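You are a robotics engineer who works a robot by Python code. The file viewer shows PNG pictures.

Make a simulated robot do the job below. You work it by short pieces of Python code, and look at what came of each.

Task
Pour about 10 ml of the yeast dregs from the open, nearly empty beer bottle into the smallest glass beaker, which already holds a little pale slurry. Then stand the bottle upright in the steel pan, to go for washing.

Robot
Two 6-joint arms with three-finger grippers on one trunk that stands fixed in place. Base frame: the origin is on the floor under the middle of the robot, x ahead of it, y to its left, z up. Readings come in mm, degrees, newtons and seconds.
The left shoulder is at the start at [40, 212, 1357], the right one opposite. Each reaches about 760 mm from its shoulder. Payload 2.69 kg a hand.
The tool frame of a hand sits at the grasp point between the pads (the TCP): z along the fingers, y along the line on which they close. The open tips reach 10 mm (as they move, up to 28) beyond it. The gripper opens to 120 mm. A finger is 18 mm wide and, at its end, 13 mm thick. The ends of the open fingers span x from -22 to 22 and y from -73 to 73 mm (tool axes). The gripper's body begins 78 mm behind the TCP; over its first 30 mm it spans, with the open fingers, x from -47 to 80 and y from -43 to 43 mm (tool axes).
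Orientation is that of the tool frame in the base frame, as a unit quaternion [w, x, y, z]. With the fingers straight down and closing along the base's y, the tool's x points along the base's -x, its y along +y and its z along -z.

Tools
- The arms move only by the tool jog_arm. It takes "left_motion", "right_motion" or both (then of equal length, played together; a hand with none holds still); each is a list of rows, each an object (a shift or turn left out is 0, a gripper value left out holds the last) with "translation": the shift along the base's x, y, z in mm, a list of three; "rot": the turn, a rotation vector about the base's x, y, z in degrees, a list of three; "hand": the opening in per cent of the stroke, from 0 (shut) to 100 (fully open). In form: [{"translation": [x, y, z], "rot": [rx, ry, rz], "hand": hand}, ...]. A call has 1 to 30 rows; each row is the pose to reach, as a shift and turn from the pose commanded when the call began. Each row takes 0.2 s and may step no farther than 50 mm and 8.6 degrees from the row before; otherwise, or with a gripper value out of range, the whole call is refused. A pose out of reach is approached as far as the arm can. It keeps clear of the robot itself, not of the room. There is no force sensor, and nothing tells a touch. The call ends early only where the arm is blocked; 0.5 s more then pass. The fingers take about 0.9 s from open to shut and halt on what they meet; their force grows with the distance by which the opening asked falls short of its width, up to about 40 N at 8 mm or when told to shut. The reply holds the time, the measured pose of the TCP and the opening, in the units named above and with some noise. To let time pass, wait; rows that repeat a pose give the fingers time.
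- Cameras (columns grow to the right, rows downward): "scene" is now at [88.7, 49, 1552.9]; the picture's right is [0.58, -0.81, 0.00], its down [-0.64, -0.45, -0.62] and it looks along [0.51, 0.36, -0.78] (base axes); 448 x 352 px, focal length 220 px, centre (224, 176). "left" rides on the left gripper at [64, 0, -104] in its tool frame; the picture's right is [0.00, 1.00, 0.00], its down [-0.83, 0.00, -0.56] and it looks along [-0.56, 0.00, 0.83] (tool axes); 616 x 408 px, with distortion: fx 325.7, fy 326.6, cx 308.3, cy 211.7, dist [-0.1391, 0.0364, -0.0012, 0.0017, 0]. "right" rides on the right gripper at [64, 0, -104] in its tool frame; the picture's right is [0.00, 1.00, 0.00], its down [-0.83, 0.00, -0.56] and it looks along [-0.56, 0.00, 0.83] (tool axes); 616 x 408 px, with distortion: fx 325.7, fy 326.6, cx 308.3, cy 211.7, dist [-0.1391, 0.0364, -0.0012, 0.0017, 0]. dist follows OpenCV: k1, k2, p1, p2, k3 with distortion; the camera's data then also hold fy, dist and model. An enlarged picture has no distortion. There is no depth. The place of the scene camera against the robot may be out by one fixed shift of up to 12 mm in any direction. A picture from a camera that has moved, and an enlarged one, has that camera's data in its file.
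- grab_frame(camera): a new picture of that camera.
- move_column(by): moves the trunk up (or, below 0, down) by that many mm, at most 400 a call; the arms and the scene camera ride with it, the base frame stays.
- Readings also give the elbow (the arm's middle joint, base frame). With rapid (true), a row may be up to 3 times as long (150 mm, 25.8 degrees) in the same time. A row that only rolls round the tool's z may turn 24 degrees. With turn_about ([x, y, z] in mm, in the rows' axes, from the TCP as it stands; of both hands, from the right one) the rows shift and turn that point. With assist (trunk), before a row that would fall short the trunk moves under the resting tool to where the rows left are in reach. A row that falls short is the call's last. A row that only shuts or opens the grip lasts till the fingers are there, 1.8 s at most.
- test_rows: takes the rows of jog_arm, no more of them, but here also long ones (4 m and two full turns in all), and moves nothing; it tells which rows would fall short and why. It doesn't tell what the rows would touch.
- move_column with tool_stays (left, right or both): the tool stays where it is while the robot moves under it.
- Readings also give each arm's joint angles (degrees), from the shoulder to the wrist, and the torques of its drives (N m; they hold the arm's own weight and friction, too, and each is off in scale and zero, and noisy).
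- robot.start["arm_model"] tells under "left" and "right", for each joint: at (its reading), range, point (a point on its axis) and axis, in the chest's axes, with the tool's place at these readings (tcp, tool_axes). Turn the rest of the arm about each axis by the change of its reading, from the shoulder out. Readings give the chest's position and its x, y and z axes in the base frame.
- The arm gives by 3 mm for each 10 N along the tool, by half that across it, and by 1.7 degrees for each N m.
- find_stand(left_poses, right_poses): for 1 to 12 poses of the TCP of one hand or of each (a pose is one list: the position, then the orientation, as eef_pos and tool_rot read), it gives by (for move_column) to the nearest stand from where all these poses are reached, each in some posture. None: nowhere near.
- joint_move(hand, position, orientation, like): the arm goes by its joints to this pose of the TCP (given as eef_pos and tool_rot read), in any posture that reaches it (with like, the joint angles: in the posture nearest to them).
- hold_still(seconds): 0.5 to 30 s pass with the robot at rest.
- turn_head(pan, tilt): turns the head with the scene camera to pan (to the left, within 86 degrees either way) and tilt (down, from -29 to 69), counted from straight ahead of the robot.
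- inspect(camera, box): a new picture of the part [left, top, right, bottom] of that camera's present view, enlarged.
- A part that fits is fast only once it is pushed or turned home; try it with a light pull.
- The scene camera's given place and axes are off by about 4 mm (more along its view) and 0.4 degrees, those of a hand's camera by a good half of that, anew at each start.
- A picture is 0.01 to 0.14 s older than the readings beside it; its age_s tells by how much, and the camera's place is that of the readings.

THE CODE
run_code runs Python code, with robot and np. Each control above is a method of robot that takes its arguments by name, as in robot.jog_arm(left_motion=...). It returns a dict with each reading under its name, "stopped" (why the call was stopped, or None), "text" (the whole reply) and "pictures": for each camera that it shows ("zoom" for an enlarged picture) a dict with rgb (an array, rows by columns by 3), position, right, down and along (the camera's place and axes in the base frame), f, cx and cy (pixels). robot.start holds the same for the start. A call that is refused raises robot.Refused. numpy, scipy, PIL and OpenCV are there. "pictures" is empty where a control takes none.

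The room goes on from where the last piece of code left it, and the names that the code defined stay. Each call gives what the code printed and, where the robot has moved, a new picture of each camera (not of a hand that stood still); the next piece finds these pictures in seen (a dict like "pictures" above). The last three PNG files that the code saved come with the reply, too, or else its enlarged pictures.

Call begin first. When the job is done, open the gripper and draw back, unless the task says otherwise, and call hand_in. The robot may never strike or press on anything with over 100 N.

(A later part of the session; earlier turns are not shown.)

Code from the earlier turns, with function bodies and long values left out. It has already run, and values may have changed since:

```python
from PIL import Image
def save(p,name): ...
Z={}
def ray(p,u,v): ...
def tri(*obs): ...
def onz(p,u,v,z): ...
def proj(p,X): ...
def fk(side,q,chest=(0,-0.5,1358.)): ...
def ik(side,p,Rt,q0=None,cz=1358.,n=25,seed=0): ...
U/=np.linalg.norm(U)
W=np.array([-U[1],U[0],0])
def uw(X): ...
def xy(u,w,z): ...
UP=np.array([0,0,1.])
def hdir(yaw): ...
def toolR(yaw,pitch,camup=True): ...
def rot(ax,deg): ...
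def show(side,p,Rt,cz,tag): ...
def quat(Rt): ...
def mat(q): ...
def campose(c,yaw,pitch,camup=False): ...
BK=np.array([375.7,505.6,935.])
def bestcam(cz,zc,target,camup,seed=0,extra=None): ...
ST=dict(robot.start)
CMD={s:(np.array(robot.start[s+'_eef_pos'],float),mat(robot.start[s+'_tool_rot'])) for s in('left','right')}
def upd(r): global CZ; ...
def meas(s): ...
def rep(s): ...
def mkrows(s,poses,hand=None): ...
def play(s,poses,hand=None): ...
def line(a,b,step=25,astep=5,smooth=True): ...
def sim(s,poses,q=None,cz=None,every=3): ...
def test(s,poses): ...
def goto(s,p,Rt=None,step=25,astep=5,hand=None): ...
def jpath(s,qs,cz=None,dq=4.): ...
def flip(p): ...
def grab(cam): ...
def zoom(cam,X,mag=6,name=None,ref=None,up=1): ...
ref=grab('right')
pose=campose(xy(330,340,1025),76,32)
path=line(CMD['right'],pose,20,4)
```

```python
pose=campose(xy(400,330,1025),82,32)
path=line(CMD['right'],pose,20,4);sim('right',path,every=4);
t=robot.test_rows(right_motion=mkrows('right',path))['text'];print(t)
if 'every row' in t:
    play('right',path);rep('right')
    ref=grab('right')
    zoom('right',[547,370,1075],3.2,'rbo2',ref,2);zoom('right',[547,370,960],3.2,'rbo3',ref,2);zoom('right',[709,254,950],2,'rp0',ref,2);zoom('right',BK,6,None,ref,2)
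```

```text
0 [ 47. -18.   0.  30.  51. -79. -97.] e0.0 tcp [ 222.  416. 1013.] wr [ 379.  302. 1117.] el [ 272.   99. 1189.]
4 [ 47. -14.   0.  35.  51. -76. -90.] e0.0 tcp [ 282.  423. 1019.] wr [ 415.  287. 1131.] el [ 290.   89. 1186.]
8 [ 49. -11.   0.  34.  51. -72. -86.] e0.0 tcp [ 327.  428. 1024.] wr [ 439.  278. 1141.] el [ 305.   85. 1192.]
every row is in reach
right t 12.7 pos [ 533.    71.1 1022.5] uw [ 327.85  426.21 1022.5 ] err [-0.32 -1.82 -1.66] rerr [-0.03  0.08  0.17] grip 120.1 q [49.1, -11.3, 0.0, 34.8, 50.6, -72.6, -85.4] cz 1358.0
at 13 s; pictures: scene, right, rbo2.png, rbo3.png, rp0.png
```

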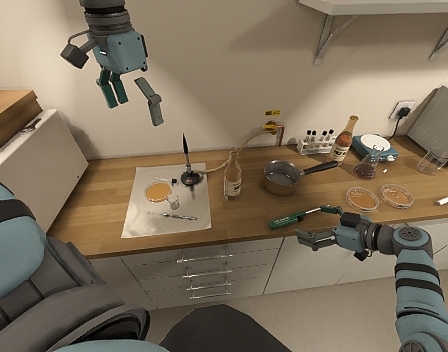

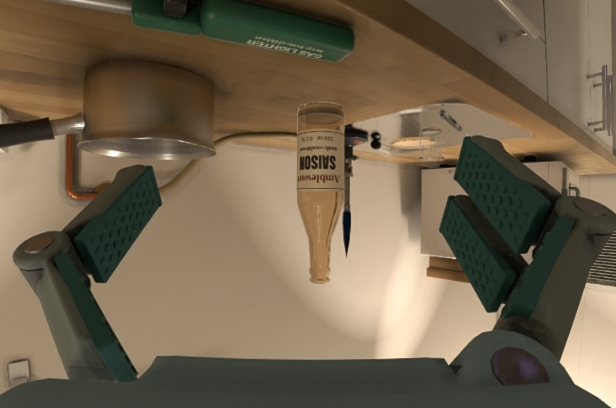

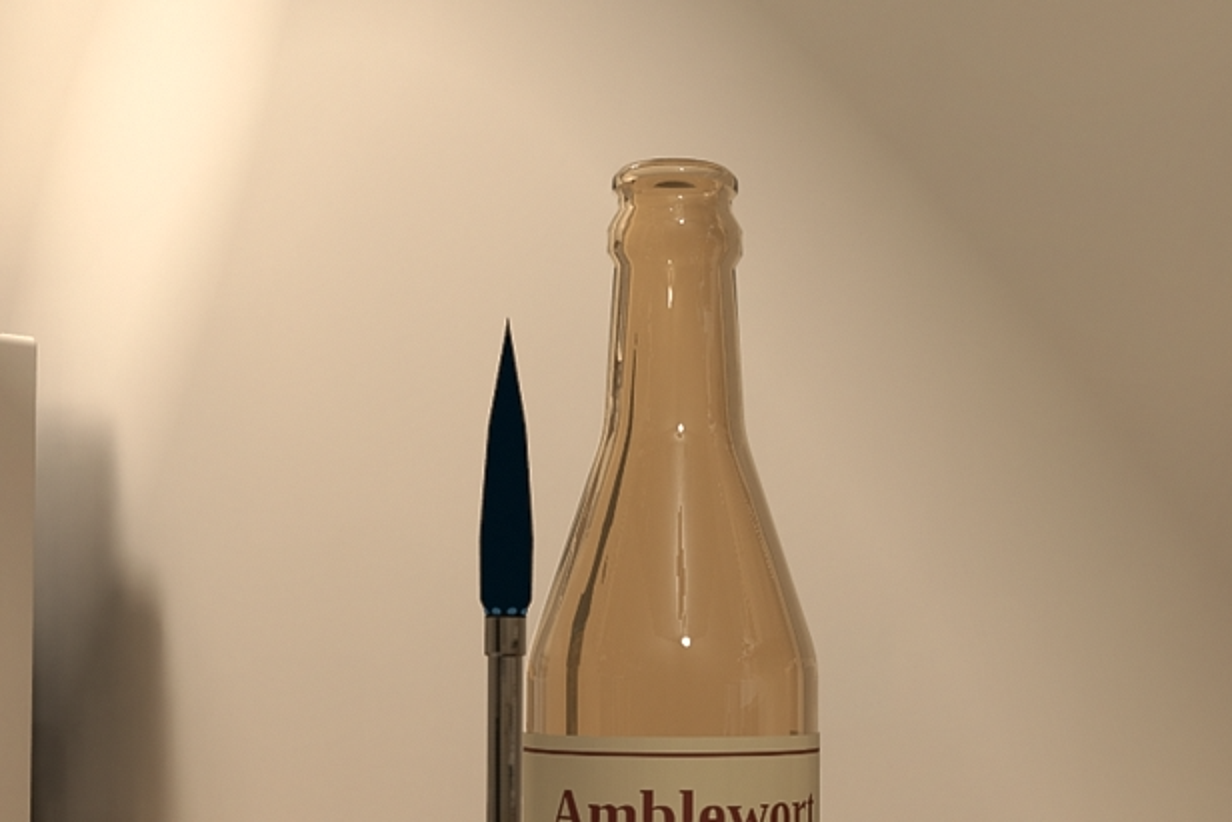

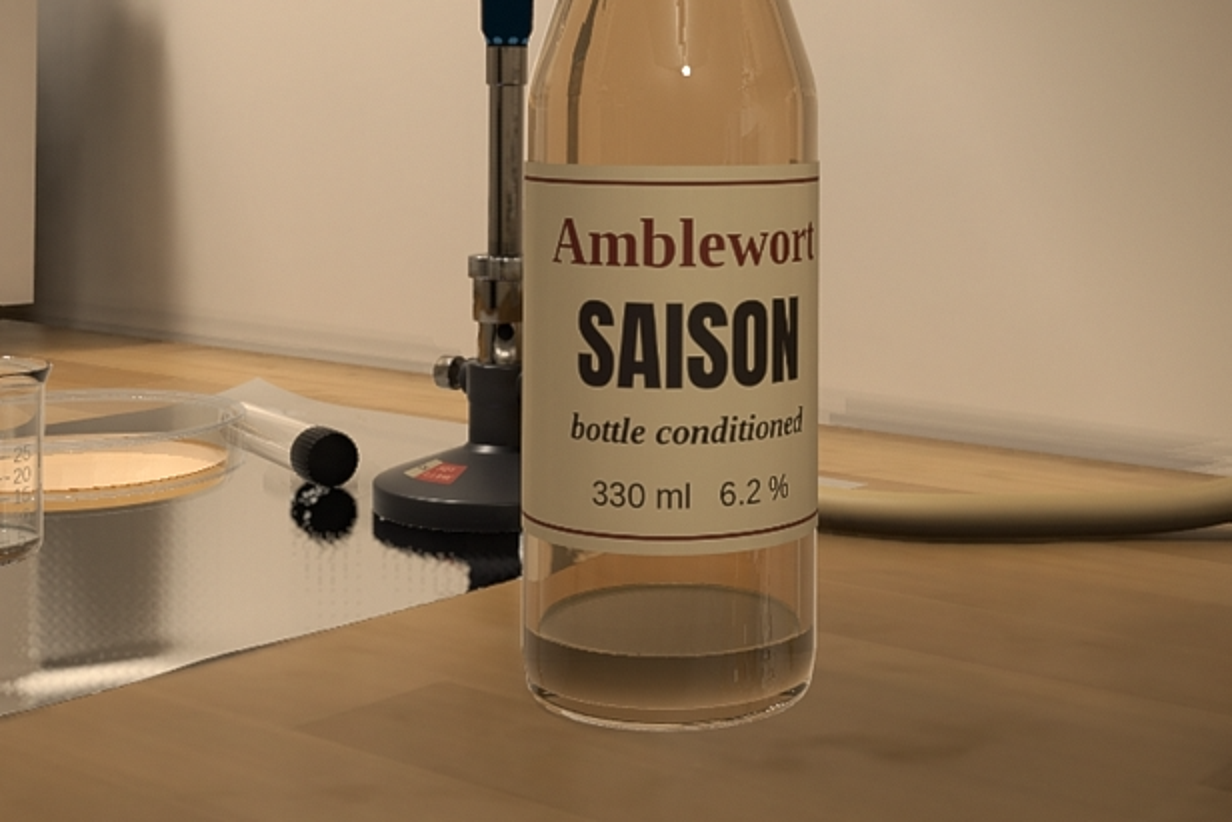

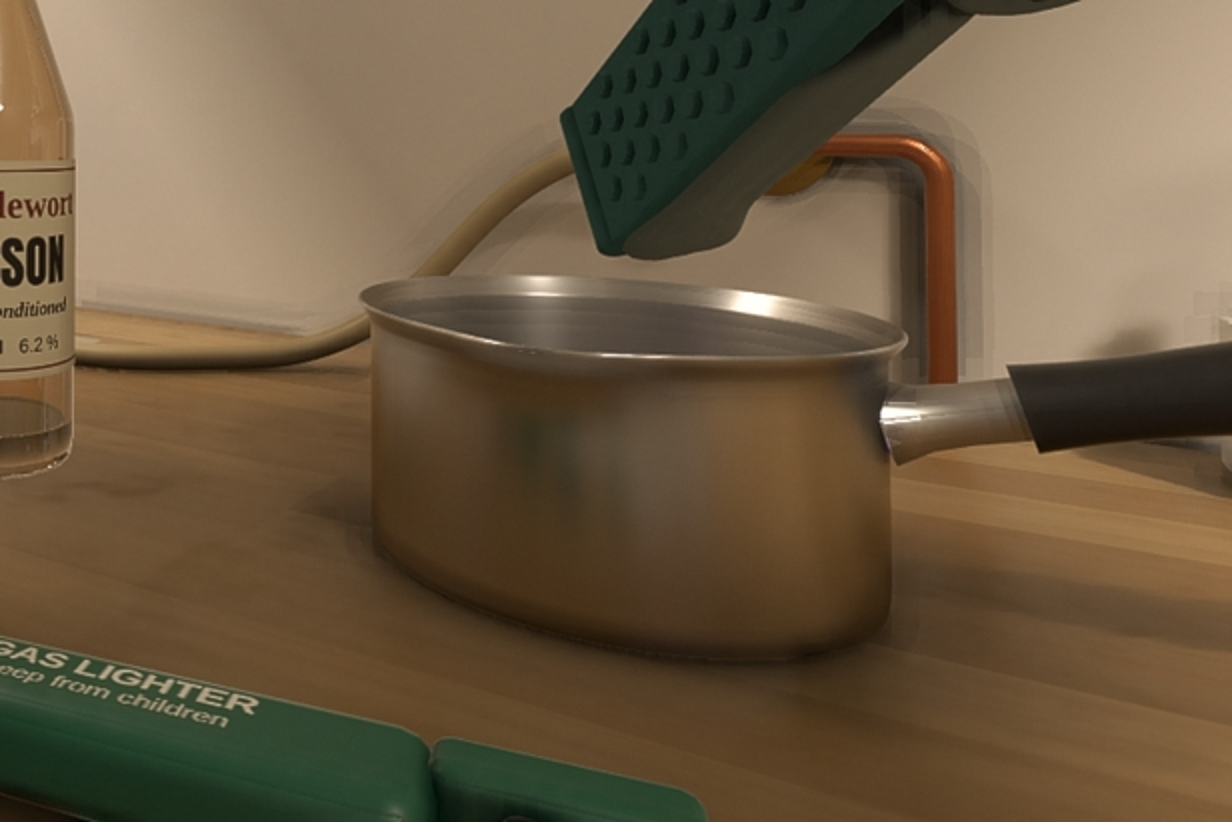

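```python
Xm,e=tri((Z['a'],333,82),(Z['lbo'],308,311),(Z['rbo2'],675/2,176/2),(Z['rbo1'],634/2,122/2));print('mouth',Xm,e)
print('mouth hands',tri((Z['lbo'],308,311),(Z['rbo2'],675/2,176/2),(Z['rbo1'],634/2,122/2)))
print('beaker',tri((Z['sb'],182,194),(Z['lb'],276,229),(Z['rb0'],692/2,292/2)))
print('beaker hands',tri((Z['lb'],276,229),(Z['rb0'],692/2,292/2)))
def rz(p,u,v,c):
    o,d=ray(p,u/2,v/2);dh=d[:2];t=(c[:2]-o[:2])@dh/(dh@dh);X=o+d*t
    return np.cross(np.r_[dh/np.linalg.norm(dh),0],np.r_[c[:2]-X[:2],0])[2],X[2]
c=np.array([546.7,369.9])
for (l,r_,v) in [(622,728,170),(612,739,183),(620,731,203),(608,743,238),(614,736,268),(610,739,340),(604,744,420),(597,751,450),(578,770,500),(556,791,570),(537,808,630),(527,817,670),(526,818,720)]:
    a=rz(Z['rbo2'],l,v,c);b=rz(Z['rbo2'],r_,v,c);print(v,'r %.1f off %.1f z %.1f'%((b[0]-a[0])/2,(a[0]+b[0])/2,(a[1]+b[1])/2))
for (l,r_,v) in [(525,819,161),(523,818,520),(524,815,625),(526,812,680)]:
    a=rz(Z['rbo3'],l,v,c);b=rz(Z['rbo3'],r_,v,c);print(v,'r %.1f off %.1f z %.1f'%((b[0]-a[0])/2,(a[0]+b[0])/2,(a[1]+b[1])/2))
def oncyl(p,u,v,c,r,far=False):
    o,d=ray(p,u,v);a=d[:2]@d[:2];q=o[:2]-c[:2];b=q@d[:2];cc=q@q-r*r
    t=(-b+(1 if far else -1)*np.sqrt(b*b-a*cc))/a;return o+d*t
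for n,v,r_ in [('base',730,27),('liq',657,28),('innerbot',713,26)]:print(n,oncyl(Z['rbo3'],668/2,v/2,c,r_))
print('top',oncyl(Z['rbo2'],675/2,158/2,c,11))
print('pan',tri((Z['b'],222,197),(Z['lbo'],203,328),(Z['rp0'],634/2,315/2)))
```

```text
mouth [ 555.35  370.31 1125.07] [5.15 2.96 2.74 2.86]
mouth hands (array([ 556.61,  366.93, 1124.3 ]), array([2.31, 1.28, 1.08]))
beaker (array([380.26, 508.54, 948.85]), array([5.52, 3.19, 5.04]))
beaker hands (array([383.  , 505.88, 949.41]), array([2.78, 2.78]))
170 r 11.0 off 11.2 z 1126.8
183 r 13.2 off 11.3 z 1124.0
203 r 11.6 off 11.3 z 1119.8
238 r 14.1 off 11.4 z 1112.5
268 r 12.7 off 11.3 z 1106.2
340 r 13.4 off 11.2 z 1091.1
420 r 14.5 off 11.2 z 1074.4
450 r 16.0 off 11.2 z 1068.2
500 r 19.9 off 11.2 z 1057.8
570 r 24.3 off 11.2 z 1043.2
630 r 28.0 off 11.0 z 1030.8
670 r 29.9 off 11.0 z 1022.6
720 r 30.1 off 11.0 z 1012.3
161 r 30.5 off 11.0 z 1009.8
520 r 30.5 off 10.9 z 935.9
625 r 30.0 off 10.8 z 914.4
680 r 29.5 off 10.7 z 903.2
base [554.69 344.11 900.11]
liq [554.54 343.02 914.48]
innerbot [554.79 345.19 903.06]
code15:16: RuntimeWarning: invalid value encountered in sqrt
  t=(-b+(1 if far else -1)*np.sqrt(b*b-a*cc))/a;return o+d*t
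top [nan nan nan]
pan (array([723.23, 252.07, 966.45]), array([7.17, 3.52, 6.98]))
at 13 s; pictures: none, as the robot has not moved
```

```python
ZB=900.
PZ=np.array([0,3,122,131,143,158,168,174,191,206,212,220,224,227.]);PR=np.array([27,30,30,28,24.3,19.9,16,14.5,13.4,12.7,14.1,11.6,13.2,11.])
def Vth(th,wall=2.7,rm=9.,head=0):
    z=np.arange(3.5,227,.25);r=np.interp(z,[3,122,131,143,158,168,174,191,206,227],np.r_[np.array([30,30,28,24.3,19.9,16,14.5,13.4,12.7])-wall,rm])
    t=np.radians(th);hl=np.min((z*np.cos(t)-r*np.sin(t))[-1:])
    floor=z*np.cos(t)-r*np.sin(t);k=np.argmax(floor[z>100]);hl=floor[z>100][k] if floor[z>100][k]>hl and z[z>100][k]>170 else hl
    hl+=head
    s=np.clip((hl-z*np.cos(t))/np.sin(t)/r,-1,1)
    A=r*r*(np.arcsin(s)+s*np.sqrt(1-s*s)+np.pi/2);return A.sum()*.25/1000
for th in range(88,106):print(th,[round(Vth(th,head=h),1) for h in(0,1,2,3)])
GH=97.;PH=15.
def pourpose(mouth,alpha,th,elev,gyaw=None):
    h=U*np.cos(np.radians(alpha))+W*np.sin(np.radians(alpha));n=np.cross(UP,h)
    yaw=np.degrees(np.arctan2(n[1],n[0]))
    Rb=rot(n,th)@rot(UP,-elev)   # bottle rotation from upright, hand coming along n
    Rt=Rb@toolR(yaw,PH);a=Rb@UP
    return np.array(mouth)-a*(227-GH),Rt
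M0=np.array([383,506,969.])
for cz in(1358,1290):
  for al in(-20,0,20,40):
    for el in(30,50,70):
        p,Rt=pourpose(M0,al,98,el)
        q,e=ik('left',p,Rt,[-30,56,0,106,150,68,0],cz);q2,e2=ik('left',p,Rt,[-30,56,0,106,-30,-68,-160],cz)
        pts=fk('left',q,(0,-.5,cz))[2]
        print(cz,al,el,q.round(),'e%.0f'%e,q2.round()[4:],'e%.0f'%e2,'wr',uw(pts[5]).round(),'el',uw(pts[3]).round())
```

```text
88 [np.float64(140.6), np.float64(149.7), np.float64(159.0), np.float64(168.4)]
89 [np.float64(119.2), np.float64(128.1), np.float64(137.2), np.float64(146.5)]
90 [np.float64(98.4), np.float64(107.0), np.float64(115.9), np.float64(124.9)]
91 [np.float64(78.4), np.float64(86.6), np.float64(95.1), np.float64(103.9)]
92 [np.float64(59.6), np.float64(67.3), np.float64(75.3), np.float64(83.7)]
93 [np.float64(43.7), np.float64(50.7), np.float64(58.2), np.float64(66.1)]
94 [np.float64(32.7), np.float64(39.2), np.float64(46.3), np.float64(53.8)]
95 [np.float64(24.5), np.float64(30.5), np.float64(37.0), np.float64(44.0)]
96 [np.float64(18.3), np.float64(23.4), np.float64(29.1), np.float64(35.5)]
97 [np.float64(14.1), np.float64(18.5), np.float64(23.4), np.float64(28.9)]
98 [np.float64(11.2), np.float64(15.0), np.float64(19.3), np.float64(24.1)]
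99 [np.float64(9.0), np.float64(12.4), np.float64(16.2), np.float64(20.5)]
100 [np.float64(7.5), np.float64(10.5), np.float64(14.0), np.float64(17.9)]
101 [np.float64(6.4), np.float64(9.1), np.float64(12.3), np.float64(15.8)]
102 [np.float64(0.0), np.float64(0.0), np.float64(0.1), np.float64(0.2)]
103 [np.float64(0.0), np.float64(0.0), np.float64(0.1), np.float64(0.2)]
104 [np.float64(-0.0), np.float64(0.0), np.float64(0.1), np.float64(0.2)]
105 [np.float64(0.0), np.float64(0.0), np.float64(0.1), np.float64(0.2)]
1358 -20 30 [-30.  59.   0.  92. 156.  42.  -2.] e0 [ -27.  -42. -172.] e16 wr [-202.  475. 1085.] el [-334.  320. 1212.]
1358 -20 50 [-26.  54.   0.  92. 164.  48. -19.] e75 [   8.  -41. -150.] e10 wr [-186.  468. 1076.] el [-325.  310. 1192.]
1358 -20 70 [ 22.  33.   0.  62. 164.  79. -69.] e119 [  40.  -35. -172.] e34 wr [ -40.  585. 1108.] el [-149.  373. 1139.]
1358 0 30 [-24.  48.   0. 101. 158.  70.  -9.] e0 [ -17.  -68. -172.] e36 wr [-143.  444. 1085.] el [-312.  296. 1168.]
1358 0 50 [ -9.  40.   0.  97. 164.  81. -30.] e59 [  21.  -65. -172.] e35 wr [ -92.  472. 1092.] el [-260.  304. 1131.]
1358 0 70 [ 16.  32.   0.  75. 164.  97. -54.] e105 [  63.  -40. -172.] e9 wr [ -27.  556. 1119.] el [-161.  356. 1127.]
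1358 20 30 [-12.  34.   0. 102. 150.  92. -14.] e0 [ -11.  -91. -172.] e62 wr [ -76.  436. 1085.] el [-255.  278. 1116.]
1358 20 50 [ -3.  35.   0.  99. 164. 103. -25.] e36 [  22.  -91. -172.] e50 wr [ -53.  475. 1116.] el [-228.  310. 1118.]
1358 20 70 [ 16.  30.   0.  81. 164. 111. -40.] e93 [  80.  -45. -163.] e7 wr [  -9.  540. 1132.] el [-156.  350. 1121.]
1358 40 30 [  0.  23.   0.  95. 139. 109. -14.] e0 [ -15. -110. -172.] e84 wr [ -11.  451. 1085.] el [-179.  280. 1088.]
1358 40 50 [  5.  31.   0.  94. 164. 115. -15.] e19 [  15. -115. -172.] e56 wr [ -26.  493. 1123.] el [-193.  320. 1111.]
1358 40 70 [ 22.  27.   0.  71. 164. 115. -24.] e90 [  41. -112. -172.] e42 wr [   8.  558. 1121.] el [-127.  359. 1126.]
1290 -20 30 [-54.  90.   0. 103. 163.  57.  29.] e10 [ -17.  -57. -151.] e10 wr [-196.  477. 1075.] el [-316.  397. 1268.]
1290 -20 50 [-66. 101.   0.  92. 164.  41.  42.] e80 [  20.  -49. -172.] e24 wr [-223.  509. 1069.] el [-281.  425. 1287.]
1290 -20 70 [ 30.  35.   0.  71. 164.  96. -78.] e132 [  43.  -42. -172.] e64 wr [ -15.  602. 1125.] el [-137.  397. 1094.]
1290 0 30 [-28.  59.   0. 113. 164.  81.  -4.] e17 [  -6.  -81. -172.] e5 wr [-135.  438. 1067.] el [-331.  325. 1146.]
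1290 0 50 [ -4.  42.   0. 106. 164.  96. -37.] e82 [  30.  -73. -172.] e2 wr [ -62.  473. 1081.] el [-250.  323. 1069.]
1290 0 70 [ 23.  35.   0.  83. 164. 112. -63.] e114 [  61.  -55. -172.] e37 wr [ -10.  569. 1132.] el [-153.  382. 1080.]
1290 20 30 [-13.  45.   0. 116. 159. 105. -16.] e0 [  -1. -103. -172.] e38 wr [ -76.  436. 1085.] el [-281.  311. 1082.]
1290 20 50 [  2.  38.   0. 108. 164. 115. -31.] e50 [  31.  -99. -172.] e25 wr [ -36.  477. 1108.] el [-223.  333. 1062.]
1290 20 70 [ 26.  34.   0.  77. 164. 115. -47.] e104 [  79.  -62. -171.] e0 wr [  -9.  582. 1118.] el [-142.  385. 1082.]
1290 40 30 [  2.  26.   0. 105. 137. 115. -22.] e20 [  -3. -115. -172.] e79 wr [  -8.  451. 1065.] el [-186.  295. 1028.]
1290 40 50 [  8.  35.   0.  95. 164. 115. -19.] e66 [  31. -115. -169.] e54 wr [ -29.  509. 1083.] el [-196.  339. 1055.]
1290 40 70 [ 40.  32.   0.  52. 164. 115. -33.] e111 [  52. -115. -172.] e29 wr [  -5.  636. 1118.] el [-101.  415. 1117.]
at 13 s; pictures: none, as the robot has not moved
```

```python
GH=97.;PH=20.
def pourpose(mouth,alpha,th,elev):
    h=U*np.cos(np.radians(alpha))+W*np.sin(np.radians(alpha));n=np.cross(UP,h)
    yaw=np.degrees(np.arctan2(n[1],n[0]))
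    Rb=rot(n,th)@rot(UP,-elev)
    Rt=Rb@toolR(yaw,PH,False);a=Rb@UP
    return np.array(mouth)-a*(227-GH),Rt
for cz in(1358,1310):
  for al in(-15,0,15):
    for el in(30,45,60):
        p,Rt=pourpose(M0,al,97,el)
        q,e=ik('left',p,Rt,[-30,56,0,106,-20,-68,0],cz)
        pts=fk('left',q,(0,-.5,cz))[2]
        print(cz,al,el,q.round(),'e%.0f'%e,'wr',uw(pts[5]).round(),'el',uw(pts[3]).round())
BO=np.array([557,368,900.])
GY=35
Rg=toolR(GY,PH,False)
for cz in(1358,1310):
    print(ik('left',BO+UP*GH,Rg,[11,8,0,80,-51,-33,62],cz))
PRE=BO+UP*(GH+30)-hdir(GY)*110
qpre,e=ik('left',PRE,Rg,[11,8,0,80,-51,-33,62]);print(qpre,e)
path=jpath('left',[qpre],dq=4.)
q0=np.array(ST['left_joint angles'])
for t in np.linspace(0,1,11):
    P,Rr,pts=fk('left',q0+(qpre-q0)*t);print(uw(P).round(),'wr',uw(pts[5]).round(),'el',uw(pts[3]).round())
test('left',path)
```

```text
1358 -15 30 [-24.  52.   0.  94. -23. -54.  -9.] e0 wr [-172.  466. 1078.] el [-319.  308. 1184.]
1358 -15 45 [-20.  59.   0.  96.   2. -62. -26.] e0 wr [-158.  497. 1121.] el [-316.  337. 1205.]
1358 -15 60 [ -9.  59.   0.  91.  18. -73. -46.] e0 wr [-143.  537. 1154.] el [-295.  358. 1204.]
1358 0 30 [-19.  44.   0.  99. -25. -74. -12.] e0 wr [-127.  450. 1078.] el [-294.  293. 1150.]
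1358 0 45 [-15.  51.   0. 100.  -3. -81. -23.] e0 wr [-122.  482. 1121.] el [-296.  325. 1173.]
1358 0 60 [ -6.  54.   0.  95.  14. -89. -36.] e0 wr [-118.  525. 1154.] el [-282.  353. 1184.]
1358 15 30 [-11.  35.   0.  99. -31. -90. -15.] e0 wr [ -79.  445. 1078.] el [-252.  282. 1116.]
1358 15 45 [ -7.  42.   0. 101. -10. -98. -21.] e0 wr [ -82.  478. 1121.] el [-260.  317. 1139.]
1358 15 60 [  -1.   48.    0.   96.    9. -103.  -28.] e0 wr [ -90.  521. 1154.] el [-258.  349. 1162.]
1310 -15 30 [-33.  67.   0. 104. -14. -63.  -0.] e0 wr [-172.  466. 1078.] el [-339.  341. 1197.]
1310 -15 45 [-30.  75.   0. 104.  11. -66. -13.] e0 wr [-158.  497. 1121.] el [-330.  370. 1232.]
1310 -15 60 [-14.  71.   0.  98.  28. -76. -39.] e0 wr [-143.  537. 1154.] el [-313.  377. 1209.]
1310 0 30 [-23.  54.   0. 109. -16. -82.  -9.] e0 wr [-127.  450. 1078.] el [-318.  318. 1142.]
1310 0 45 [-18.  63.   0. 109.   7. -87. -17.] e0 wr [-122.  482. 1121.] el [-316.  351. 1174.]
1310 0 60 [ -8.  64.   0. 102.  23. -93. -31.] e0 wr [-118.  525. 1154.] el [-300.  371. 1179.]
1310 15 30 [-12.  42.   0. 109. -24. -99. -17.] e0 wr [ -79.  445. 1078.] el [-272.  302. 1090.]
1310 15 45 [  -8.   50.    0.  109.   -2. -106.  -20.] e0 wr [ -82.  478. 1121.] el [-279.  339. 1121.]
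1310 15 60 [  -1.   56.    0.  103.   17. -110.  -25.] e0 wr [ -90.  521. 1154.] el [-274.  367. 1144.]
(array([ 16.11,   5.82,   0.  ,  77.24, -47.75, -40.56,  58.45]), np.float64(3.2669090167761135e-12))
(array([ 16.53,   6.6 ,   0.  ,  88.03, -39.03, -48.65,  47.33]), np.float64(6.227307187739569e-13))
[ -1.56  -5.81   0.   106.97 -49.79 -48.14  45.23] 6.063805231752915e-13
[ -95.  542. 1339.] wr [ -95.  542. 1560.] el [-250.  359. 1551.]
[-125.  588. 1274.] wr [-123.  567. 1494.] el [-280.  385. 1494.]
[-140.  623. 1206.] wr [-139.  580. 1422.] el [-300.  401. 1428.]
[-138.  646. 1140.] wr [-142.  579. 1350.] el [-308.  405. 1359.]
[-120.  658. 1080.] wr [-133.  567. 1281.] el [-304.  398. 1289.]
[ -89.  659. 1032.] wr [-113.  544. 1219.] el [-288.  379. 1224.]
[-49. 649. 999.] wr [ -84.  512. 1167.] el [-262.  350. 1166.]
[ -4. 631. 982.] wr [ -47.  473. 1129.] el [-226.  313. 1118.]
[ 40. 607. 982.] wr [  -6.  430. 1105.] el [-183.  268. 1085.]
[ 81. 577. 998.] wr [  37.  385. 1096.] el [-136.  220. 1067.]
[ 116.  545. 1027.] wr [  80.  342. 1102.] el [ -86.  171. 1066.]
left hand would fall short: row 7 (row 7: the arm can't take that pose from this posture; short by 30.0 mm and 3.0 degrees; another posture of the arm reaches the last pose; with assist the robot looks for a place from which the rows are in reach)
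at 13 s; pictures: scene
```

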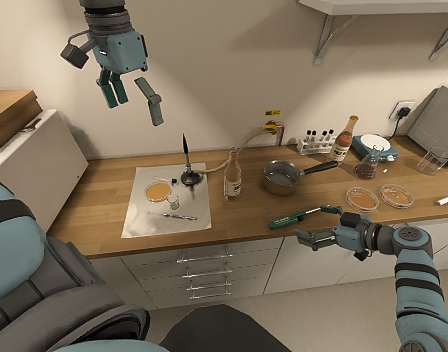

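```python
for (u,w,z,yaw,pit) in [(-120,470,1130,45,70),(-100,480,1120,45,60),(-100,500,1130,45,75)]:
    P1=xy(u,w,z);R1=toolR(yaw,pit,False)
    print(u,w,z,[s.round() for s in ik('left',P1,R1,n=15)])
    q1,e=ik('left',P1,R1,[-20,60,0,110,30,-90,0]);print(q1,e)
    for t in np.linspace(0,1,6):
        P,Rr,pts=fk('left',q0+(q1-q0)*t);print('  ',uw(P).round(),'wr',uw(pts[5]).round(),'el',uw(pts[3]).round())
```

```text
-120 470 1130 []
[ -7.58  89.98   0.   144.    64.74 -93.65 100.19] 41.58771275506967
   [ -95.  542. 1339.] wr [ -95.  542. 1560.] el [-250.  359. 1551.]
   [-122.  531. 1275.] wr [ -88.  536. 1493.] el [-267.  378. 1517.]
   [-136.  518. 1222.] wr [ -79.  515. 1435.] el [-282.  393. 1479.]
   [-134.  505. 1178.] wr [ -72.  481. 1388.] el [-294.  402. 1439.]
   [-117.  490. 1146.] wr [ -68.  440. 1354.] el [-302.  406. 1397.]
   [ -87.  469. 1127.] wr [ -69.  394. 1333.] el [-308.  405. 1354.]
-100 480 1120 []
[-15.62  89.97   0.   144.    49.68 -89.27 103.1 ] 28.702007988104935
   [ -95.  542. 1339.] wr [ -95.  542. 1560.] el [-250.  359. 1551.]
   [-127.  540. 1269.] wr [ -85.  539. 1485.] el [-264.  381. 1516.]
   [-144.  536. 1211.] wr [ -77.  518. 1420.] el [-277.  397. 1477.]
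   [-142.  530. 1164.] wr [ -71.  482. 1367.] el [-289.  407. 1436.]
   [-119.  517. 1130.] wr [ -69.  438. 1330.] el [-299.  409. 1393.]
   [ -82.  495. 1114.] wr [ -73.  390. 1307.] el [-309.  405. 1351.]
-100 500 1130 []
[ -4.13  89.99   0.   131.17  72.57 -88.67  87.15] 23.342382618343397
   [ -95.  542. 1339.] wr [ -95.  542. 1560.] el [-250.  359. 1551.]
   [-117.  539. 1283.] wr [ -94.  542. 1502.] el [-268.  377. 1517.]
   [-127.  533. 1233.] wr [ -91.  531. 1450.] el [-284.  391. 1480.]
   [-124.  526. 1189.] wr [ -84.  510. 1405.] el [-296.  400. 1440.]
   [-109.  516. 1154.] wr [ -78.  481. 1369.] el [-304.  405. 1399.]
   [ -82.  503. 1129.] wr [ -72.  448. 1342.] el [-308.  405. 1356.]
at 13 s; pictures: none, as the robot has not moved
```

```python
FL=np.array([517,558.])
for (u,w,z,yaw,pit) in [(0,480,1130,45,60),(30,480,1150,40,50),(50,470,1150,35,40),(0,450,1080,45,60),(-30,470,1050,45,60)]:
    P1=xy(u,w,z);R1=toolR(yaw,pit,False)
    q1,e=ik('left',P1,R1,[-20,30,0,120,0,-90,0]);print(u,w,z,q1,e)
    for t in np.linspace(0,1,6):
        P,Rr,pts=fk('left',q0+(q1-q0)*t);print('  ',uw(P).round(),'wr',uw(pts[5]).round(),'el',uw(pts[3]).round(),'dflame',np.linalg.norm(P[:2]-FL).round())
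```

```text
0 480 1130 [   6.63   55.21    0.    144.     40.52 -115.     78.81] 41.944193368513666
   [ -95.  542. 1339.] wr [ -95.  542. 1560.] el [-250.  359. 1551.] dflame 228.0
   [-136.  532. 1260.] wr [-104.  543. 1477.] el [-285.  385. 1488.] dflame 253.0
   [-146.  523. 1193.] wr [ -97.  522. 1408.] el [-305.  401. 1415.] dflame 265.0
   [-124.  516. 1143.] wr [ -80.  484. 1357.] el [-307.  406. 1338.] dflame 262.0
   [ -79.  507. 1119.] wr [ -61.  436. 1327.] el [-290.  399. 1263.] dflame 258.0
   [ -27.  492. 1123.] wr [ -48.  384. 1314.] el [-257.  382. 1195.] dflame 268.0
30 480 1150 [  14.13   -6.93    0.    144.    -39.05 -115.      9.48] 34.07956694550473
   [ -95.  542. 1339.] wr [ -95.  542. 1560.] el [-250.  359. 1551.] dflame 228.0
   [-150.  565. 1210.] wr [-121.  556. 1428.] el [-303.  399. 1429.] dflame 230.0
   [-115.  576. 1109.] wr [ -92.  523. 1322.] el [-298.  403. 1290.] dflame 205.0
   [ -30.  567. 1073.] wr [ -37.  460. 1266.] el [-238.  371. 1169.] dflame 193.0
   [  38.  535. 1100.] wr [  14.  387. 1262.] el [-138.  307. 1094.] dflame 235.0
   [  46.  472. 1135.] wr [  40.  318. 1293.] el [ -26.  222. 1083.] dflame 297.0
50 470 1150 [  12.67   -7.73    0.    144.    -35.79 -107.63    7.86] 20.631432791701908
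   [ -95.  542. 1339.] wr [ -95.  542. 1560.] el [-250.  359. 1551.] dflame 228.0
   [-144.  566. 1207.] wr [-121.  556. 1426.] el [-302.  399. 1428.] dflame 227.0
   [-104.  573. 1104.] wr [ -92.  522. 1318.] el [-298.  402. 1288.] dflame 202.0
   [ -12.  563. 1068.] wr [ -37.  459. 1261.] el [-239.  368. 1166.] dflame 198.0
   [  59.  534. 1100.] wr [  14.  385. 1256.] el [-140.  301. 1091.] dflame 242.0
   [  63.  481. 1144.] wr [  40.  316. 1288.] el [ -29.  214. 1081.] dflame 293.0
0 450 1080 [  -1.19    4.88    0.    143.46  -21.35 -115.     32.27] 36.625690330758516
   [ -95.  542. 1339.] wr [ -95.  542. 1560.] el [-250.  359. 1551.] dflame 228.0
   [-152.  553. 1208.] wr [-116.  557. 1425.] el [-297.  399. 1439.] dflame 242.0
   [-140.  548. 1097.] wr [ -99.  523. 1313.] el [-306.  402. 1311.] dflame 240.0
   [ -78.  528. 1035.] wr [ -60.  459. 1244.] el [-275.  365. 1192.] dflame 238.0
   [ -13.  494. 1030.] wr [ -20.  386. 1222.] el [-210.  298. 1104.] dflame 267.0
   [   9.  445. 1056.] wr [   7.  319. 1237.] el [-123.  211. 1065.] dflame 317.0
-30 470 1050 [  -4.55   33.19    0.    141.11   10.44 -115.     59.88] 4.101709633704109
   [ -95.  542. 1339.] wr [ -95.  542. 1560.] el [-250.  359. 1551.] dflame 228.0
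   [-148.  544. 1232.] wr [-110.  553. 1448.] el [-289.  394. 1466.] dflame 248.0
   [-157.  537. 1139.] wr [-102.  529. 1352.] el [-307.  406. 1368.] dflame 259.0
   [-126.  523. 1072.] wr [ -80.  481. 1284.] el [-302.  392. 1269.] dflame 257.0
   [ -74.  501. 1042.] wr [ -54.  422. 1247.] el [-275.  354. 1180.] dflame 264.0
   [ -32.  471. 1048.] wr [ -34.  361. 1238.] el [-228.  298. 1111.] dflame 289.0
at 13 s; pictures: none, as the robot has not moved
```

```python
P1=xy(10,500,1080);R1=toolR(45,42,False)
q1,e=ik('left',P1,R1,[-5,10,0,130,-20,-90,30]);print(q1,e)
dm=1e9
for t in np.linspace(0,1,11):
    P,Rr,pts=fk('left',q0+(q1-q0)*t);d=np.linalg.norm(P[:2]-FL);dm=min(dm,d);print('  ',uw(P).round(),'wr',uw(pts[5]).round(),'el',uw(pts[3]).round(),'dflame',d.round())
if e<1 and dm>200:
    try:
        r=upd(robot.joint_move(hand='left',position=[float(x) for x in P1],orientation=quat(R1),like=[float(x) for x in q1]))
        CMD['left']=(P1,R1);print(r['text']);rep('left')
    except robot.Refused as ex: print('refused',ex)
```

```text
[  -0.44    8.94    0.    139.12  -25.18 -102.22   34.22] 5.948820671820812e-13
   [ -95.  542. 1339.] wr [ -95.  542. 1560.] el [-250.  359. 1551.] dflame 228.0
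   [-130.  557. 1275.] wr [-112.  557. 1495.] el [-277.  383. 1501.] dflame 228.0
   [-148.  566. 1213.] wr [-118.  559. 1431.] el [-297.  398. 1443.] dflame 229.0
   [-149.  571. 1155.] wr [-114.  549. 1371.] el [-307.  405. 1382.] dflame 225.0
   [-134.  572. 1105.] wr [-103.  530. 1320.] el [-307.  403. 1319.] dflame 216.0
   [-106.  569. 1068.] wr [ -86.  504. 1278.] el [-298.  391. 1258.] dflame 207.0
   [ -71.  562. 1046.] wr [ -65.  472. 1247.] el [-279.  371. 1202.] dflame 203.0
   [ -35.  552. 1039.] wr [ -43.  438. 1227.] el [-252.  344. 1153.] dflame 208.0
   [  -7.  538. 1046.] wr [ -23.  403. 1218.] el [-218.  310. 1113.] dflame 223.0
   [   9.  522. 1061.] wr [  -5.  368. 1219.] el [-178.  271. 1084.] dflame 241.0
   [  10.  500. 1080.] wr [   9.  336. 1227.] el [-135.  228. 1068.] dflame 263.0
clock: 15.9
left_eef_pos: [358.8, 347.2, 1079.3]
left_tool_rot: [0.375, -0.351, 0.844, 0.155]
left_grip_width: 120.0
left_joint angles: [-0.2, 8.8, 0.0, 139.5, -25.3, -102.8, 34.0]
left_joint torques: [4.91, 1.85, -0.46, 3.6, -0.69, 0.97, 0.01]
left_elbow: [68.0, 256.2, 1066.6]
right_eef_pos: [533.3, 70.9, 1022.5]
right_tool_rot: [0.365, -0.574, 0.66, 0.318]
right_grip_width: 120.1
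right_joint angles: [49.1, -11.3, 0.0, 34.9, 50.6, -72.7, -85.3]
right_joint torques: [14.66, -2.9, 0.4, 5.89, 1.33, -0.02, 0.18]
right_elbow: [276.7, -155.3, 1189.4]
trunk travel left (down, up): [-484.0, 14.0]
chest position: [0.2, 0.3, 1356.3]
chest axes: [[1.0, 0.0, -0.0002], [0.0, 1.0, 0.0], [0.0002, 0.0, 1.0]]
head pan, tilt: [37.9, 45.0]
left t 15.9 pos [ 358.8  347.2 1079.3] uw [   9.65  499.19 1079.3 ] err [-0.82 -0.33 -0.7 ] rerr [-0.15  0.02  0.12] grip 120.0 q [-0.2, 8.8, 0.0, 139.5, -25.3, -102.8, 34.0] cz 1356.3
at 16 s; pictures: scene, left
```

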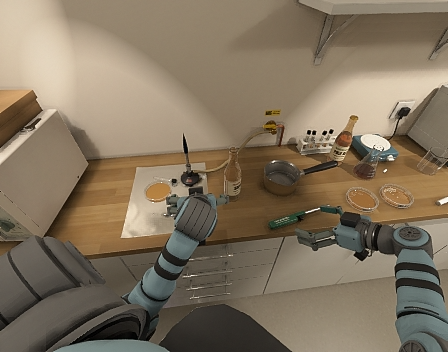

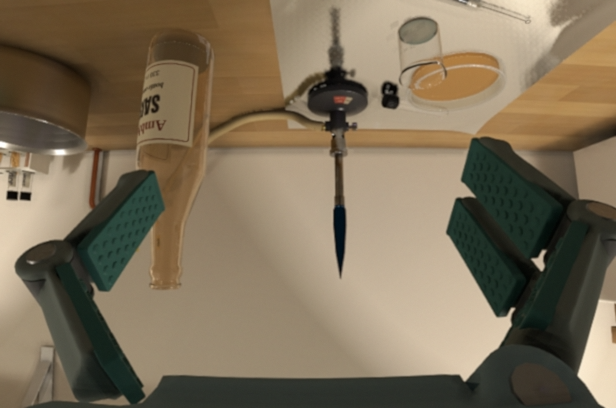

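```python
ref=grab('left')
zoom('left',[383,506,930],4,'lb1',ref,2);zoom('left',[557,368,1115],4,'lm1',ref,2)
zoom('right',[383,506,930],6,'rb1',None,2)
PRE=BO+UP*(GH+15)-hdir(GY)*105
path=line(CMD['left'],(PRE,Rg),25,5);sim('left',path);test('left',path)
```

```text
0 [  -0.    8.    0.  139.  -26. -101.   34.] e0.0 tcp [  13.  502. 1078.] wr [  12.  336. 1224.] el [-132.  225. 1066.]
3 [ -3.  -0.   0. 127. -34. -77.  34.] e0.0 tcp [  54.  521. 1052.] wr [  39.  336. 1172.] el [-112.  185. 1062.]
6 [ -2.  -4.   0. 109. -47. -52.  44.] e0.0 tcp [ 104.  544. 1020.] wr [  72.  343. 1105.] el [ -93.  174. 1063.]
8 [ -1.  -5.   0. 103. -51. -46.  49.] e0.0 tcp [ 117.  550. 1012.] wr [  80.  346. 1087.] el [ -88.  176. 1064.]
every row is in reach
at 16 s; pictures: scene, lb1.png, lm1.png, rb1.png
```

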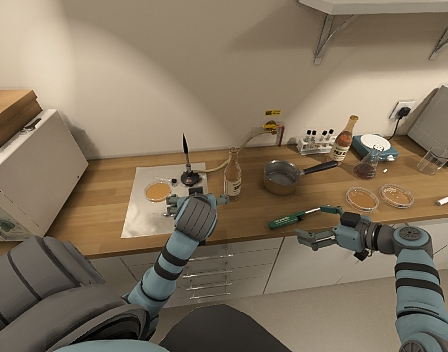

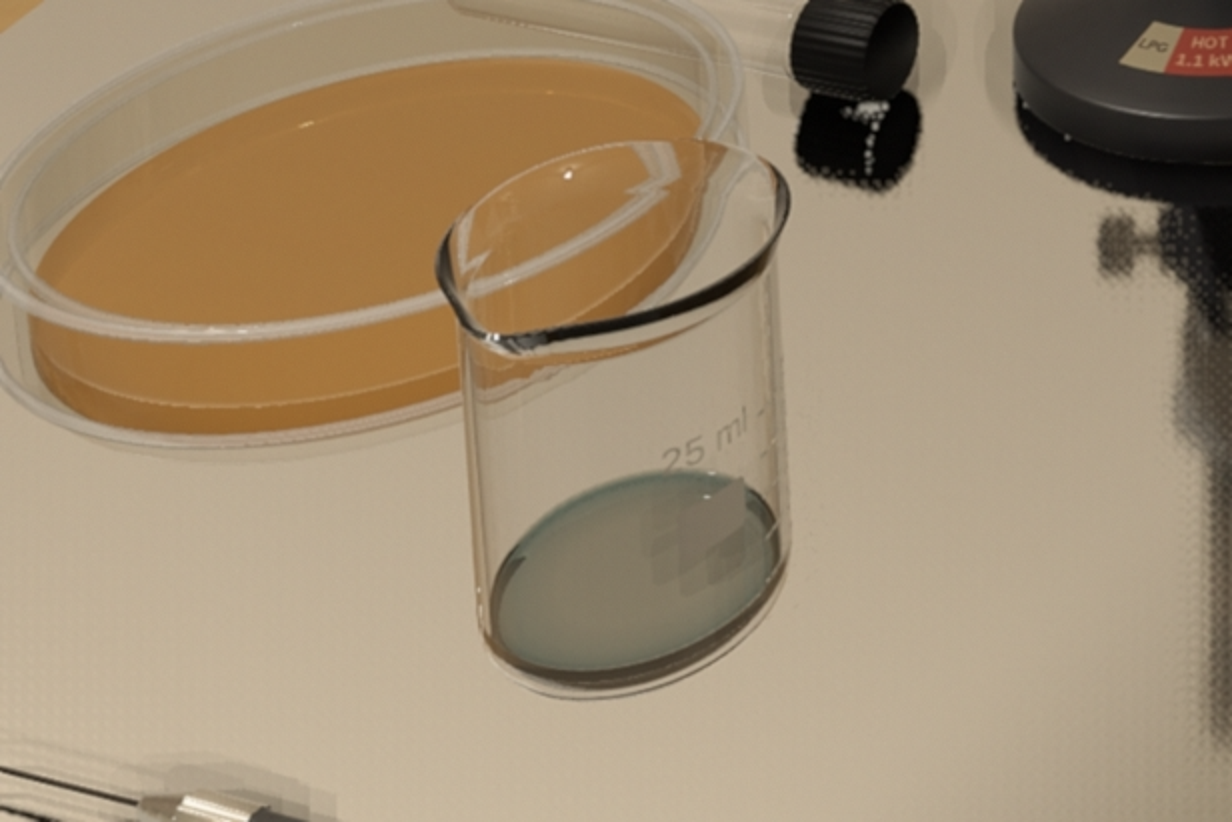

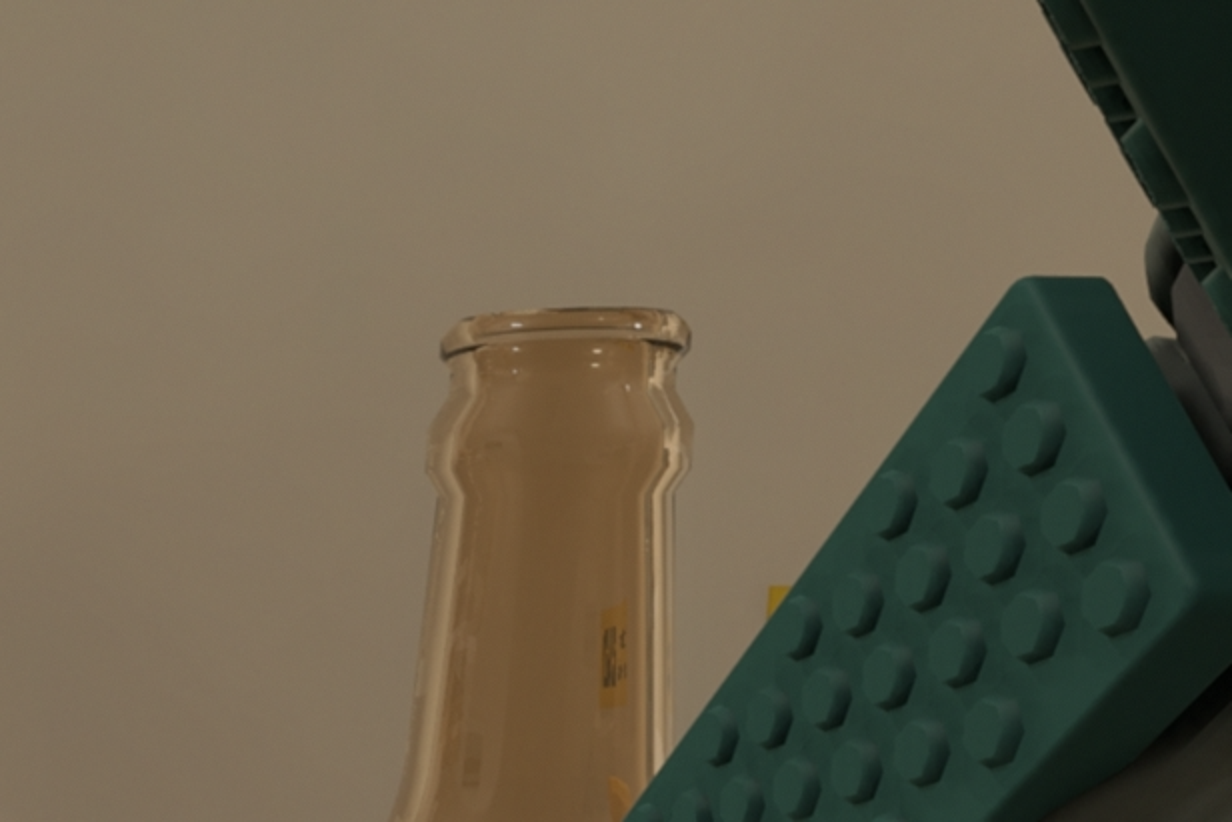

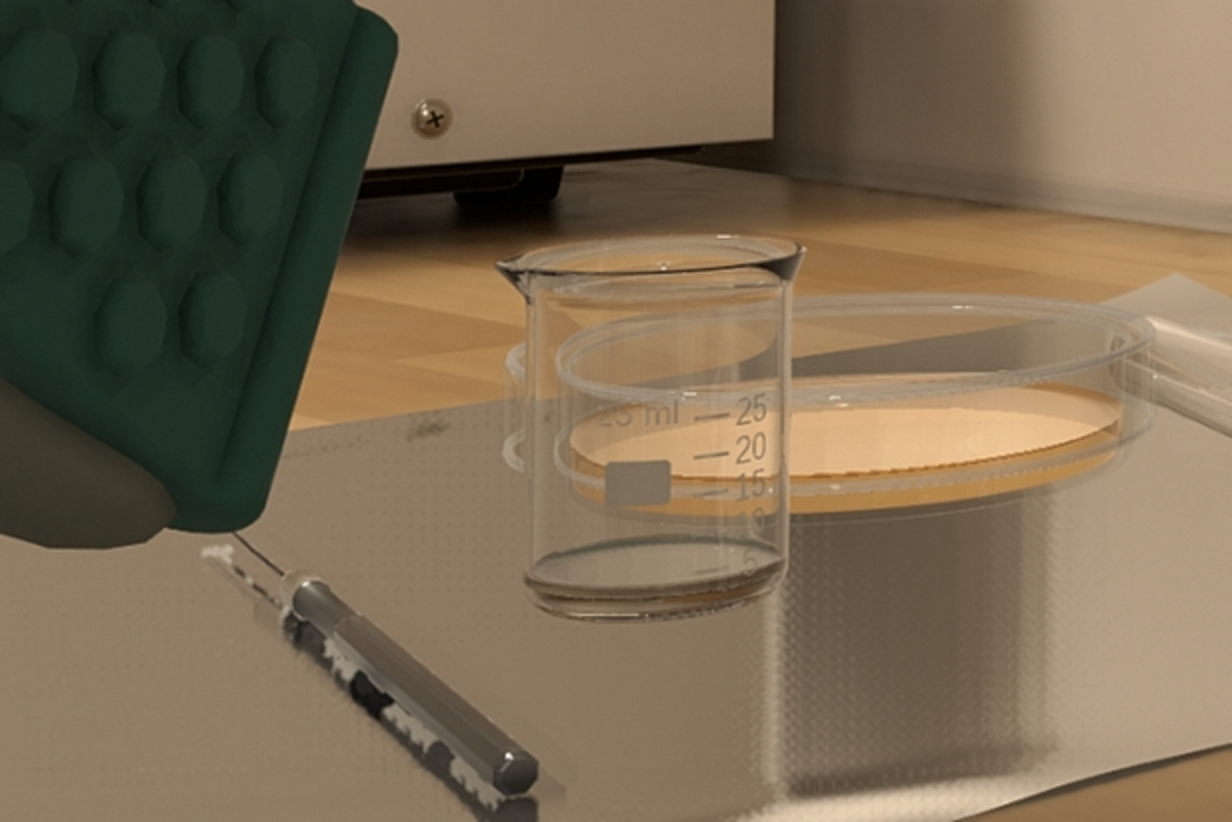

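```python
print('beaker L',tri((Z['lb'],276,229),(Z['lb1'],613/2,240/2)))
print('beaker all',tri((Z['lb'],276,229),(Z['lb1'],613/2,240/2),(Z['rb0'],692/2,292/2),(Z['rb1'],661/2,256/2)))
print('mouth L',tri((Z['lbo'],308,311),(Z['lm1'],566/2,338/2)))
print('mouth all',tri((Z['lbo'],308,311),(Z['lm1'],566/2,338/2),(Z['rbo2'],675/2,183/2),(Z['rbo1'],634/2,126/2)))
play('left',path);rep('left')
ref=grab('left');zoom('left',[557,368,1070],2,'lm2',ref,2)
```

```text
beaker L (array([379.89, 505.14, 950.58]), array([0.02, 0.02]))
beaker all (array([383.19, 507.11, 949.66]), array([3.47, 2.35, 2.32, 3.14]))
mouth L (array([ 552.38,  368.61, 1125.33]), array([0.29, 0.29]))
mouth all (array([ 556.54,  368.76, 1124.2 ]), array([2.34, 2.06, 1.3 , 1.06]))
left t 18.2 pos [ 470.   308.1 1011.5] uw [ 116.07  549.87 1011.5 ] err [-0.99  0.33 -0.5 ] rerr [-0.17  0.03  0.15] grip 120.0 q [-1.3, -4.7, 0.0, 103.8, -50.7, -46.6, 48.5] cz 1356.3
at 18 s; pictures: scene, left, lm2.png
```

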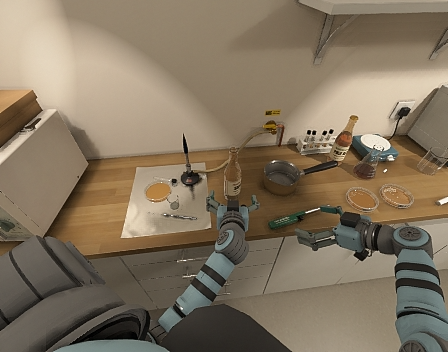

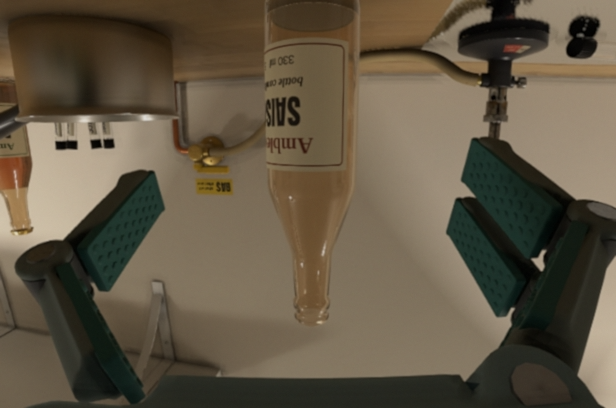

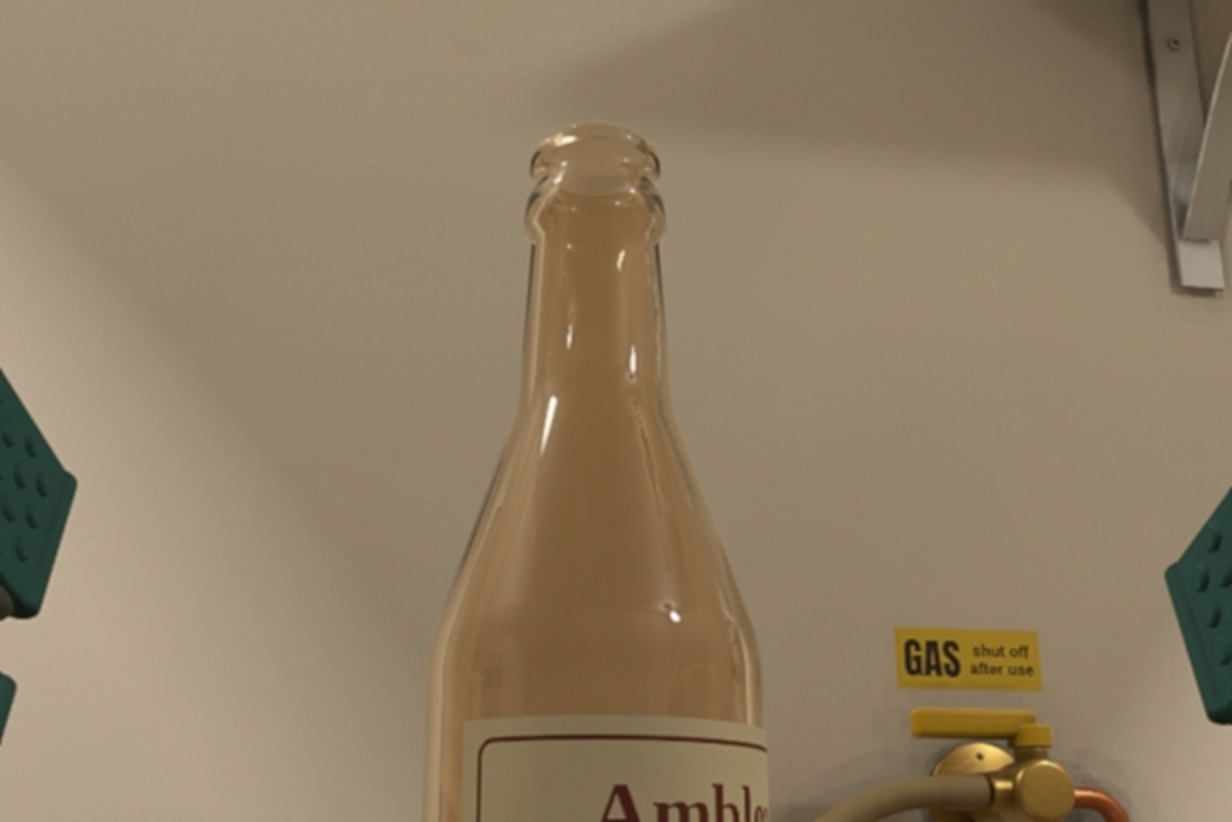

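```python
print('mouth L',tri((Z['lbo'],308,311),(Z['lm1'],566/2,338/2),(Z['lm2'],596/2,166/2)))
BO=np.array([554,368.5,900.])
goto('left',BO+UP*GH-hdir(GY)*60,Rg,step=15)
goto('left',BO+UP*GH,Rg,step=12)
zoom('right',BO+UP*90-hdir(GY)*40,1.8,'rg',None,2);
```

```text
mouth L (array([ 552.9 ,  368.93, 1124.81]), array([0.71, 0.45, 0.84]))
left t 19.6 pos [505.9 335.5 996.7] uw [122.22 594.61 996.7 ] err [ 1.05  1.41 -0.3 ] rerr [-0.17  0.03  0.15] grip 120.0 q [5.3, 0.8, 0.0, 92.7, -49.5, -44.4, 54.4] cz 1356.3
left t 21.5 pos [554.4 368.5 996.3] uw [133.34 652.21 996.3 ] err [ 0.4  0.  -0.7] rerr [-0.11 -0.05 -0.11] grip 120.0 q [15.4, 6.0, 0.0, 78.5, -47.0, -40.9, 57.9] cz 1356.3
at 22 s; pictures: scene, left, rg.png
```

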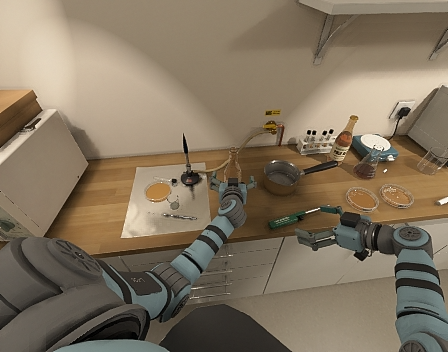

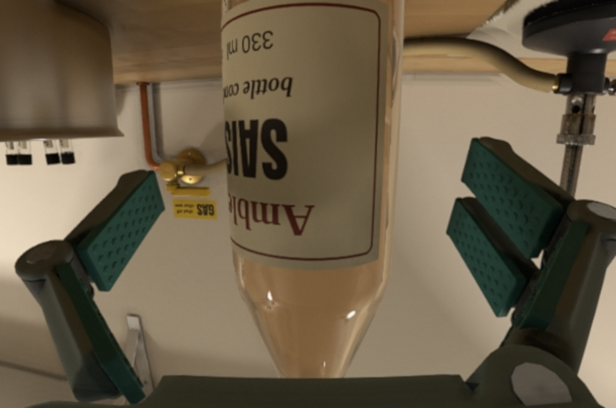

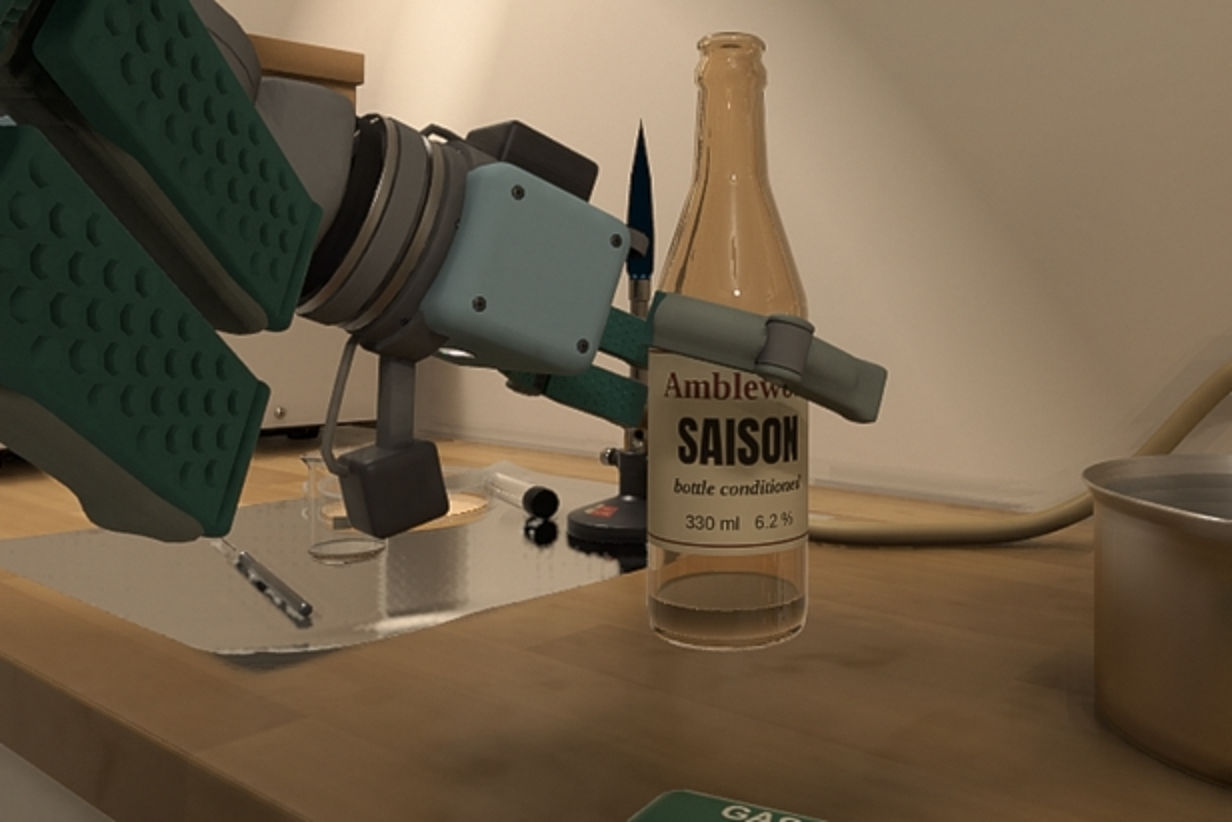

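```python
def grip(s,vals):
    r=upd(robot.jog_arm(**{s+'_motion':[{'hand':float(v)} for v in vals]}));rep(s);return r
grip('left',[85,72,62,60,60])
zoom('right',BO+UP*90-hdir(GY)*10,2.5,'rg',None,2);
```

```text
left t 23.3 pos [554.6 368.4 995.9] uw [133.55 652.28 995.9 ] err [ 0.6 -0.1 -1.1] rerr [-0.19  0.09  0.12] grip 71.6 q [15.4, 5.9, 0.0, 78.4, -47.0, -40.9, 57.9] cz 1356.3
at 23 s; pictures: scene, left, rg.png
```

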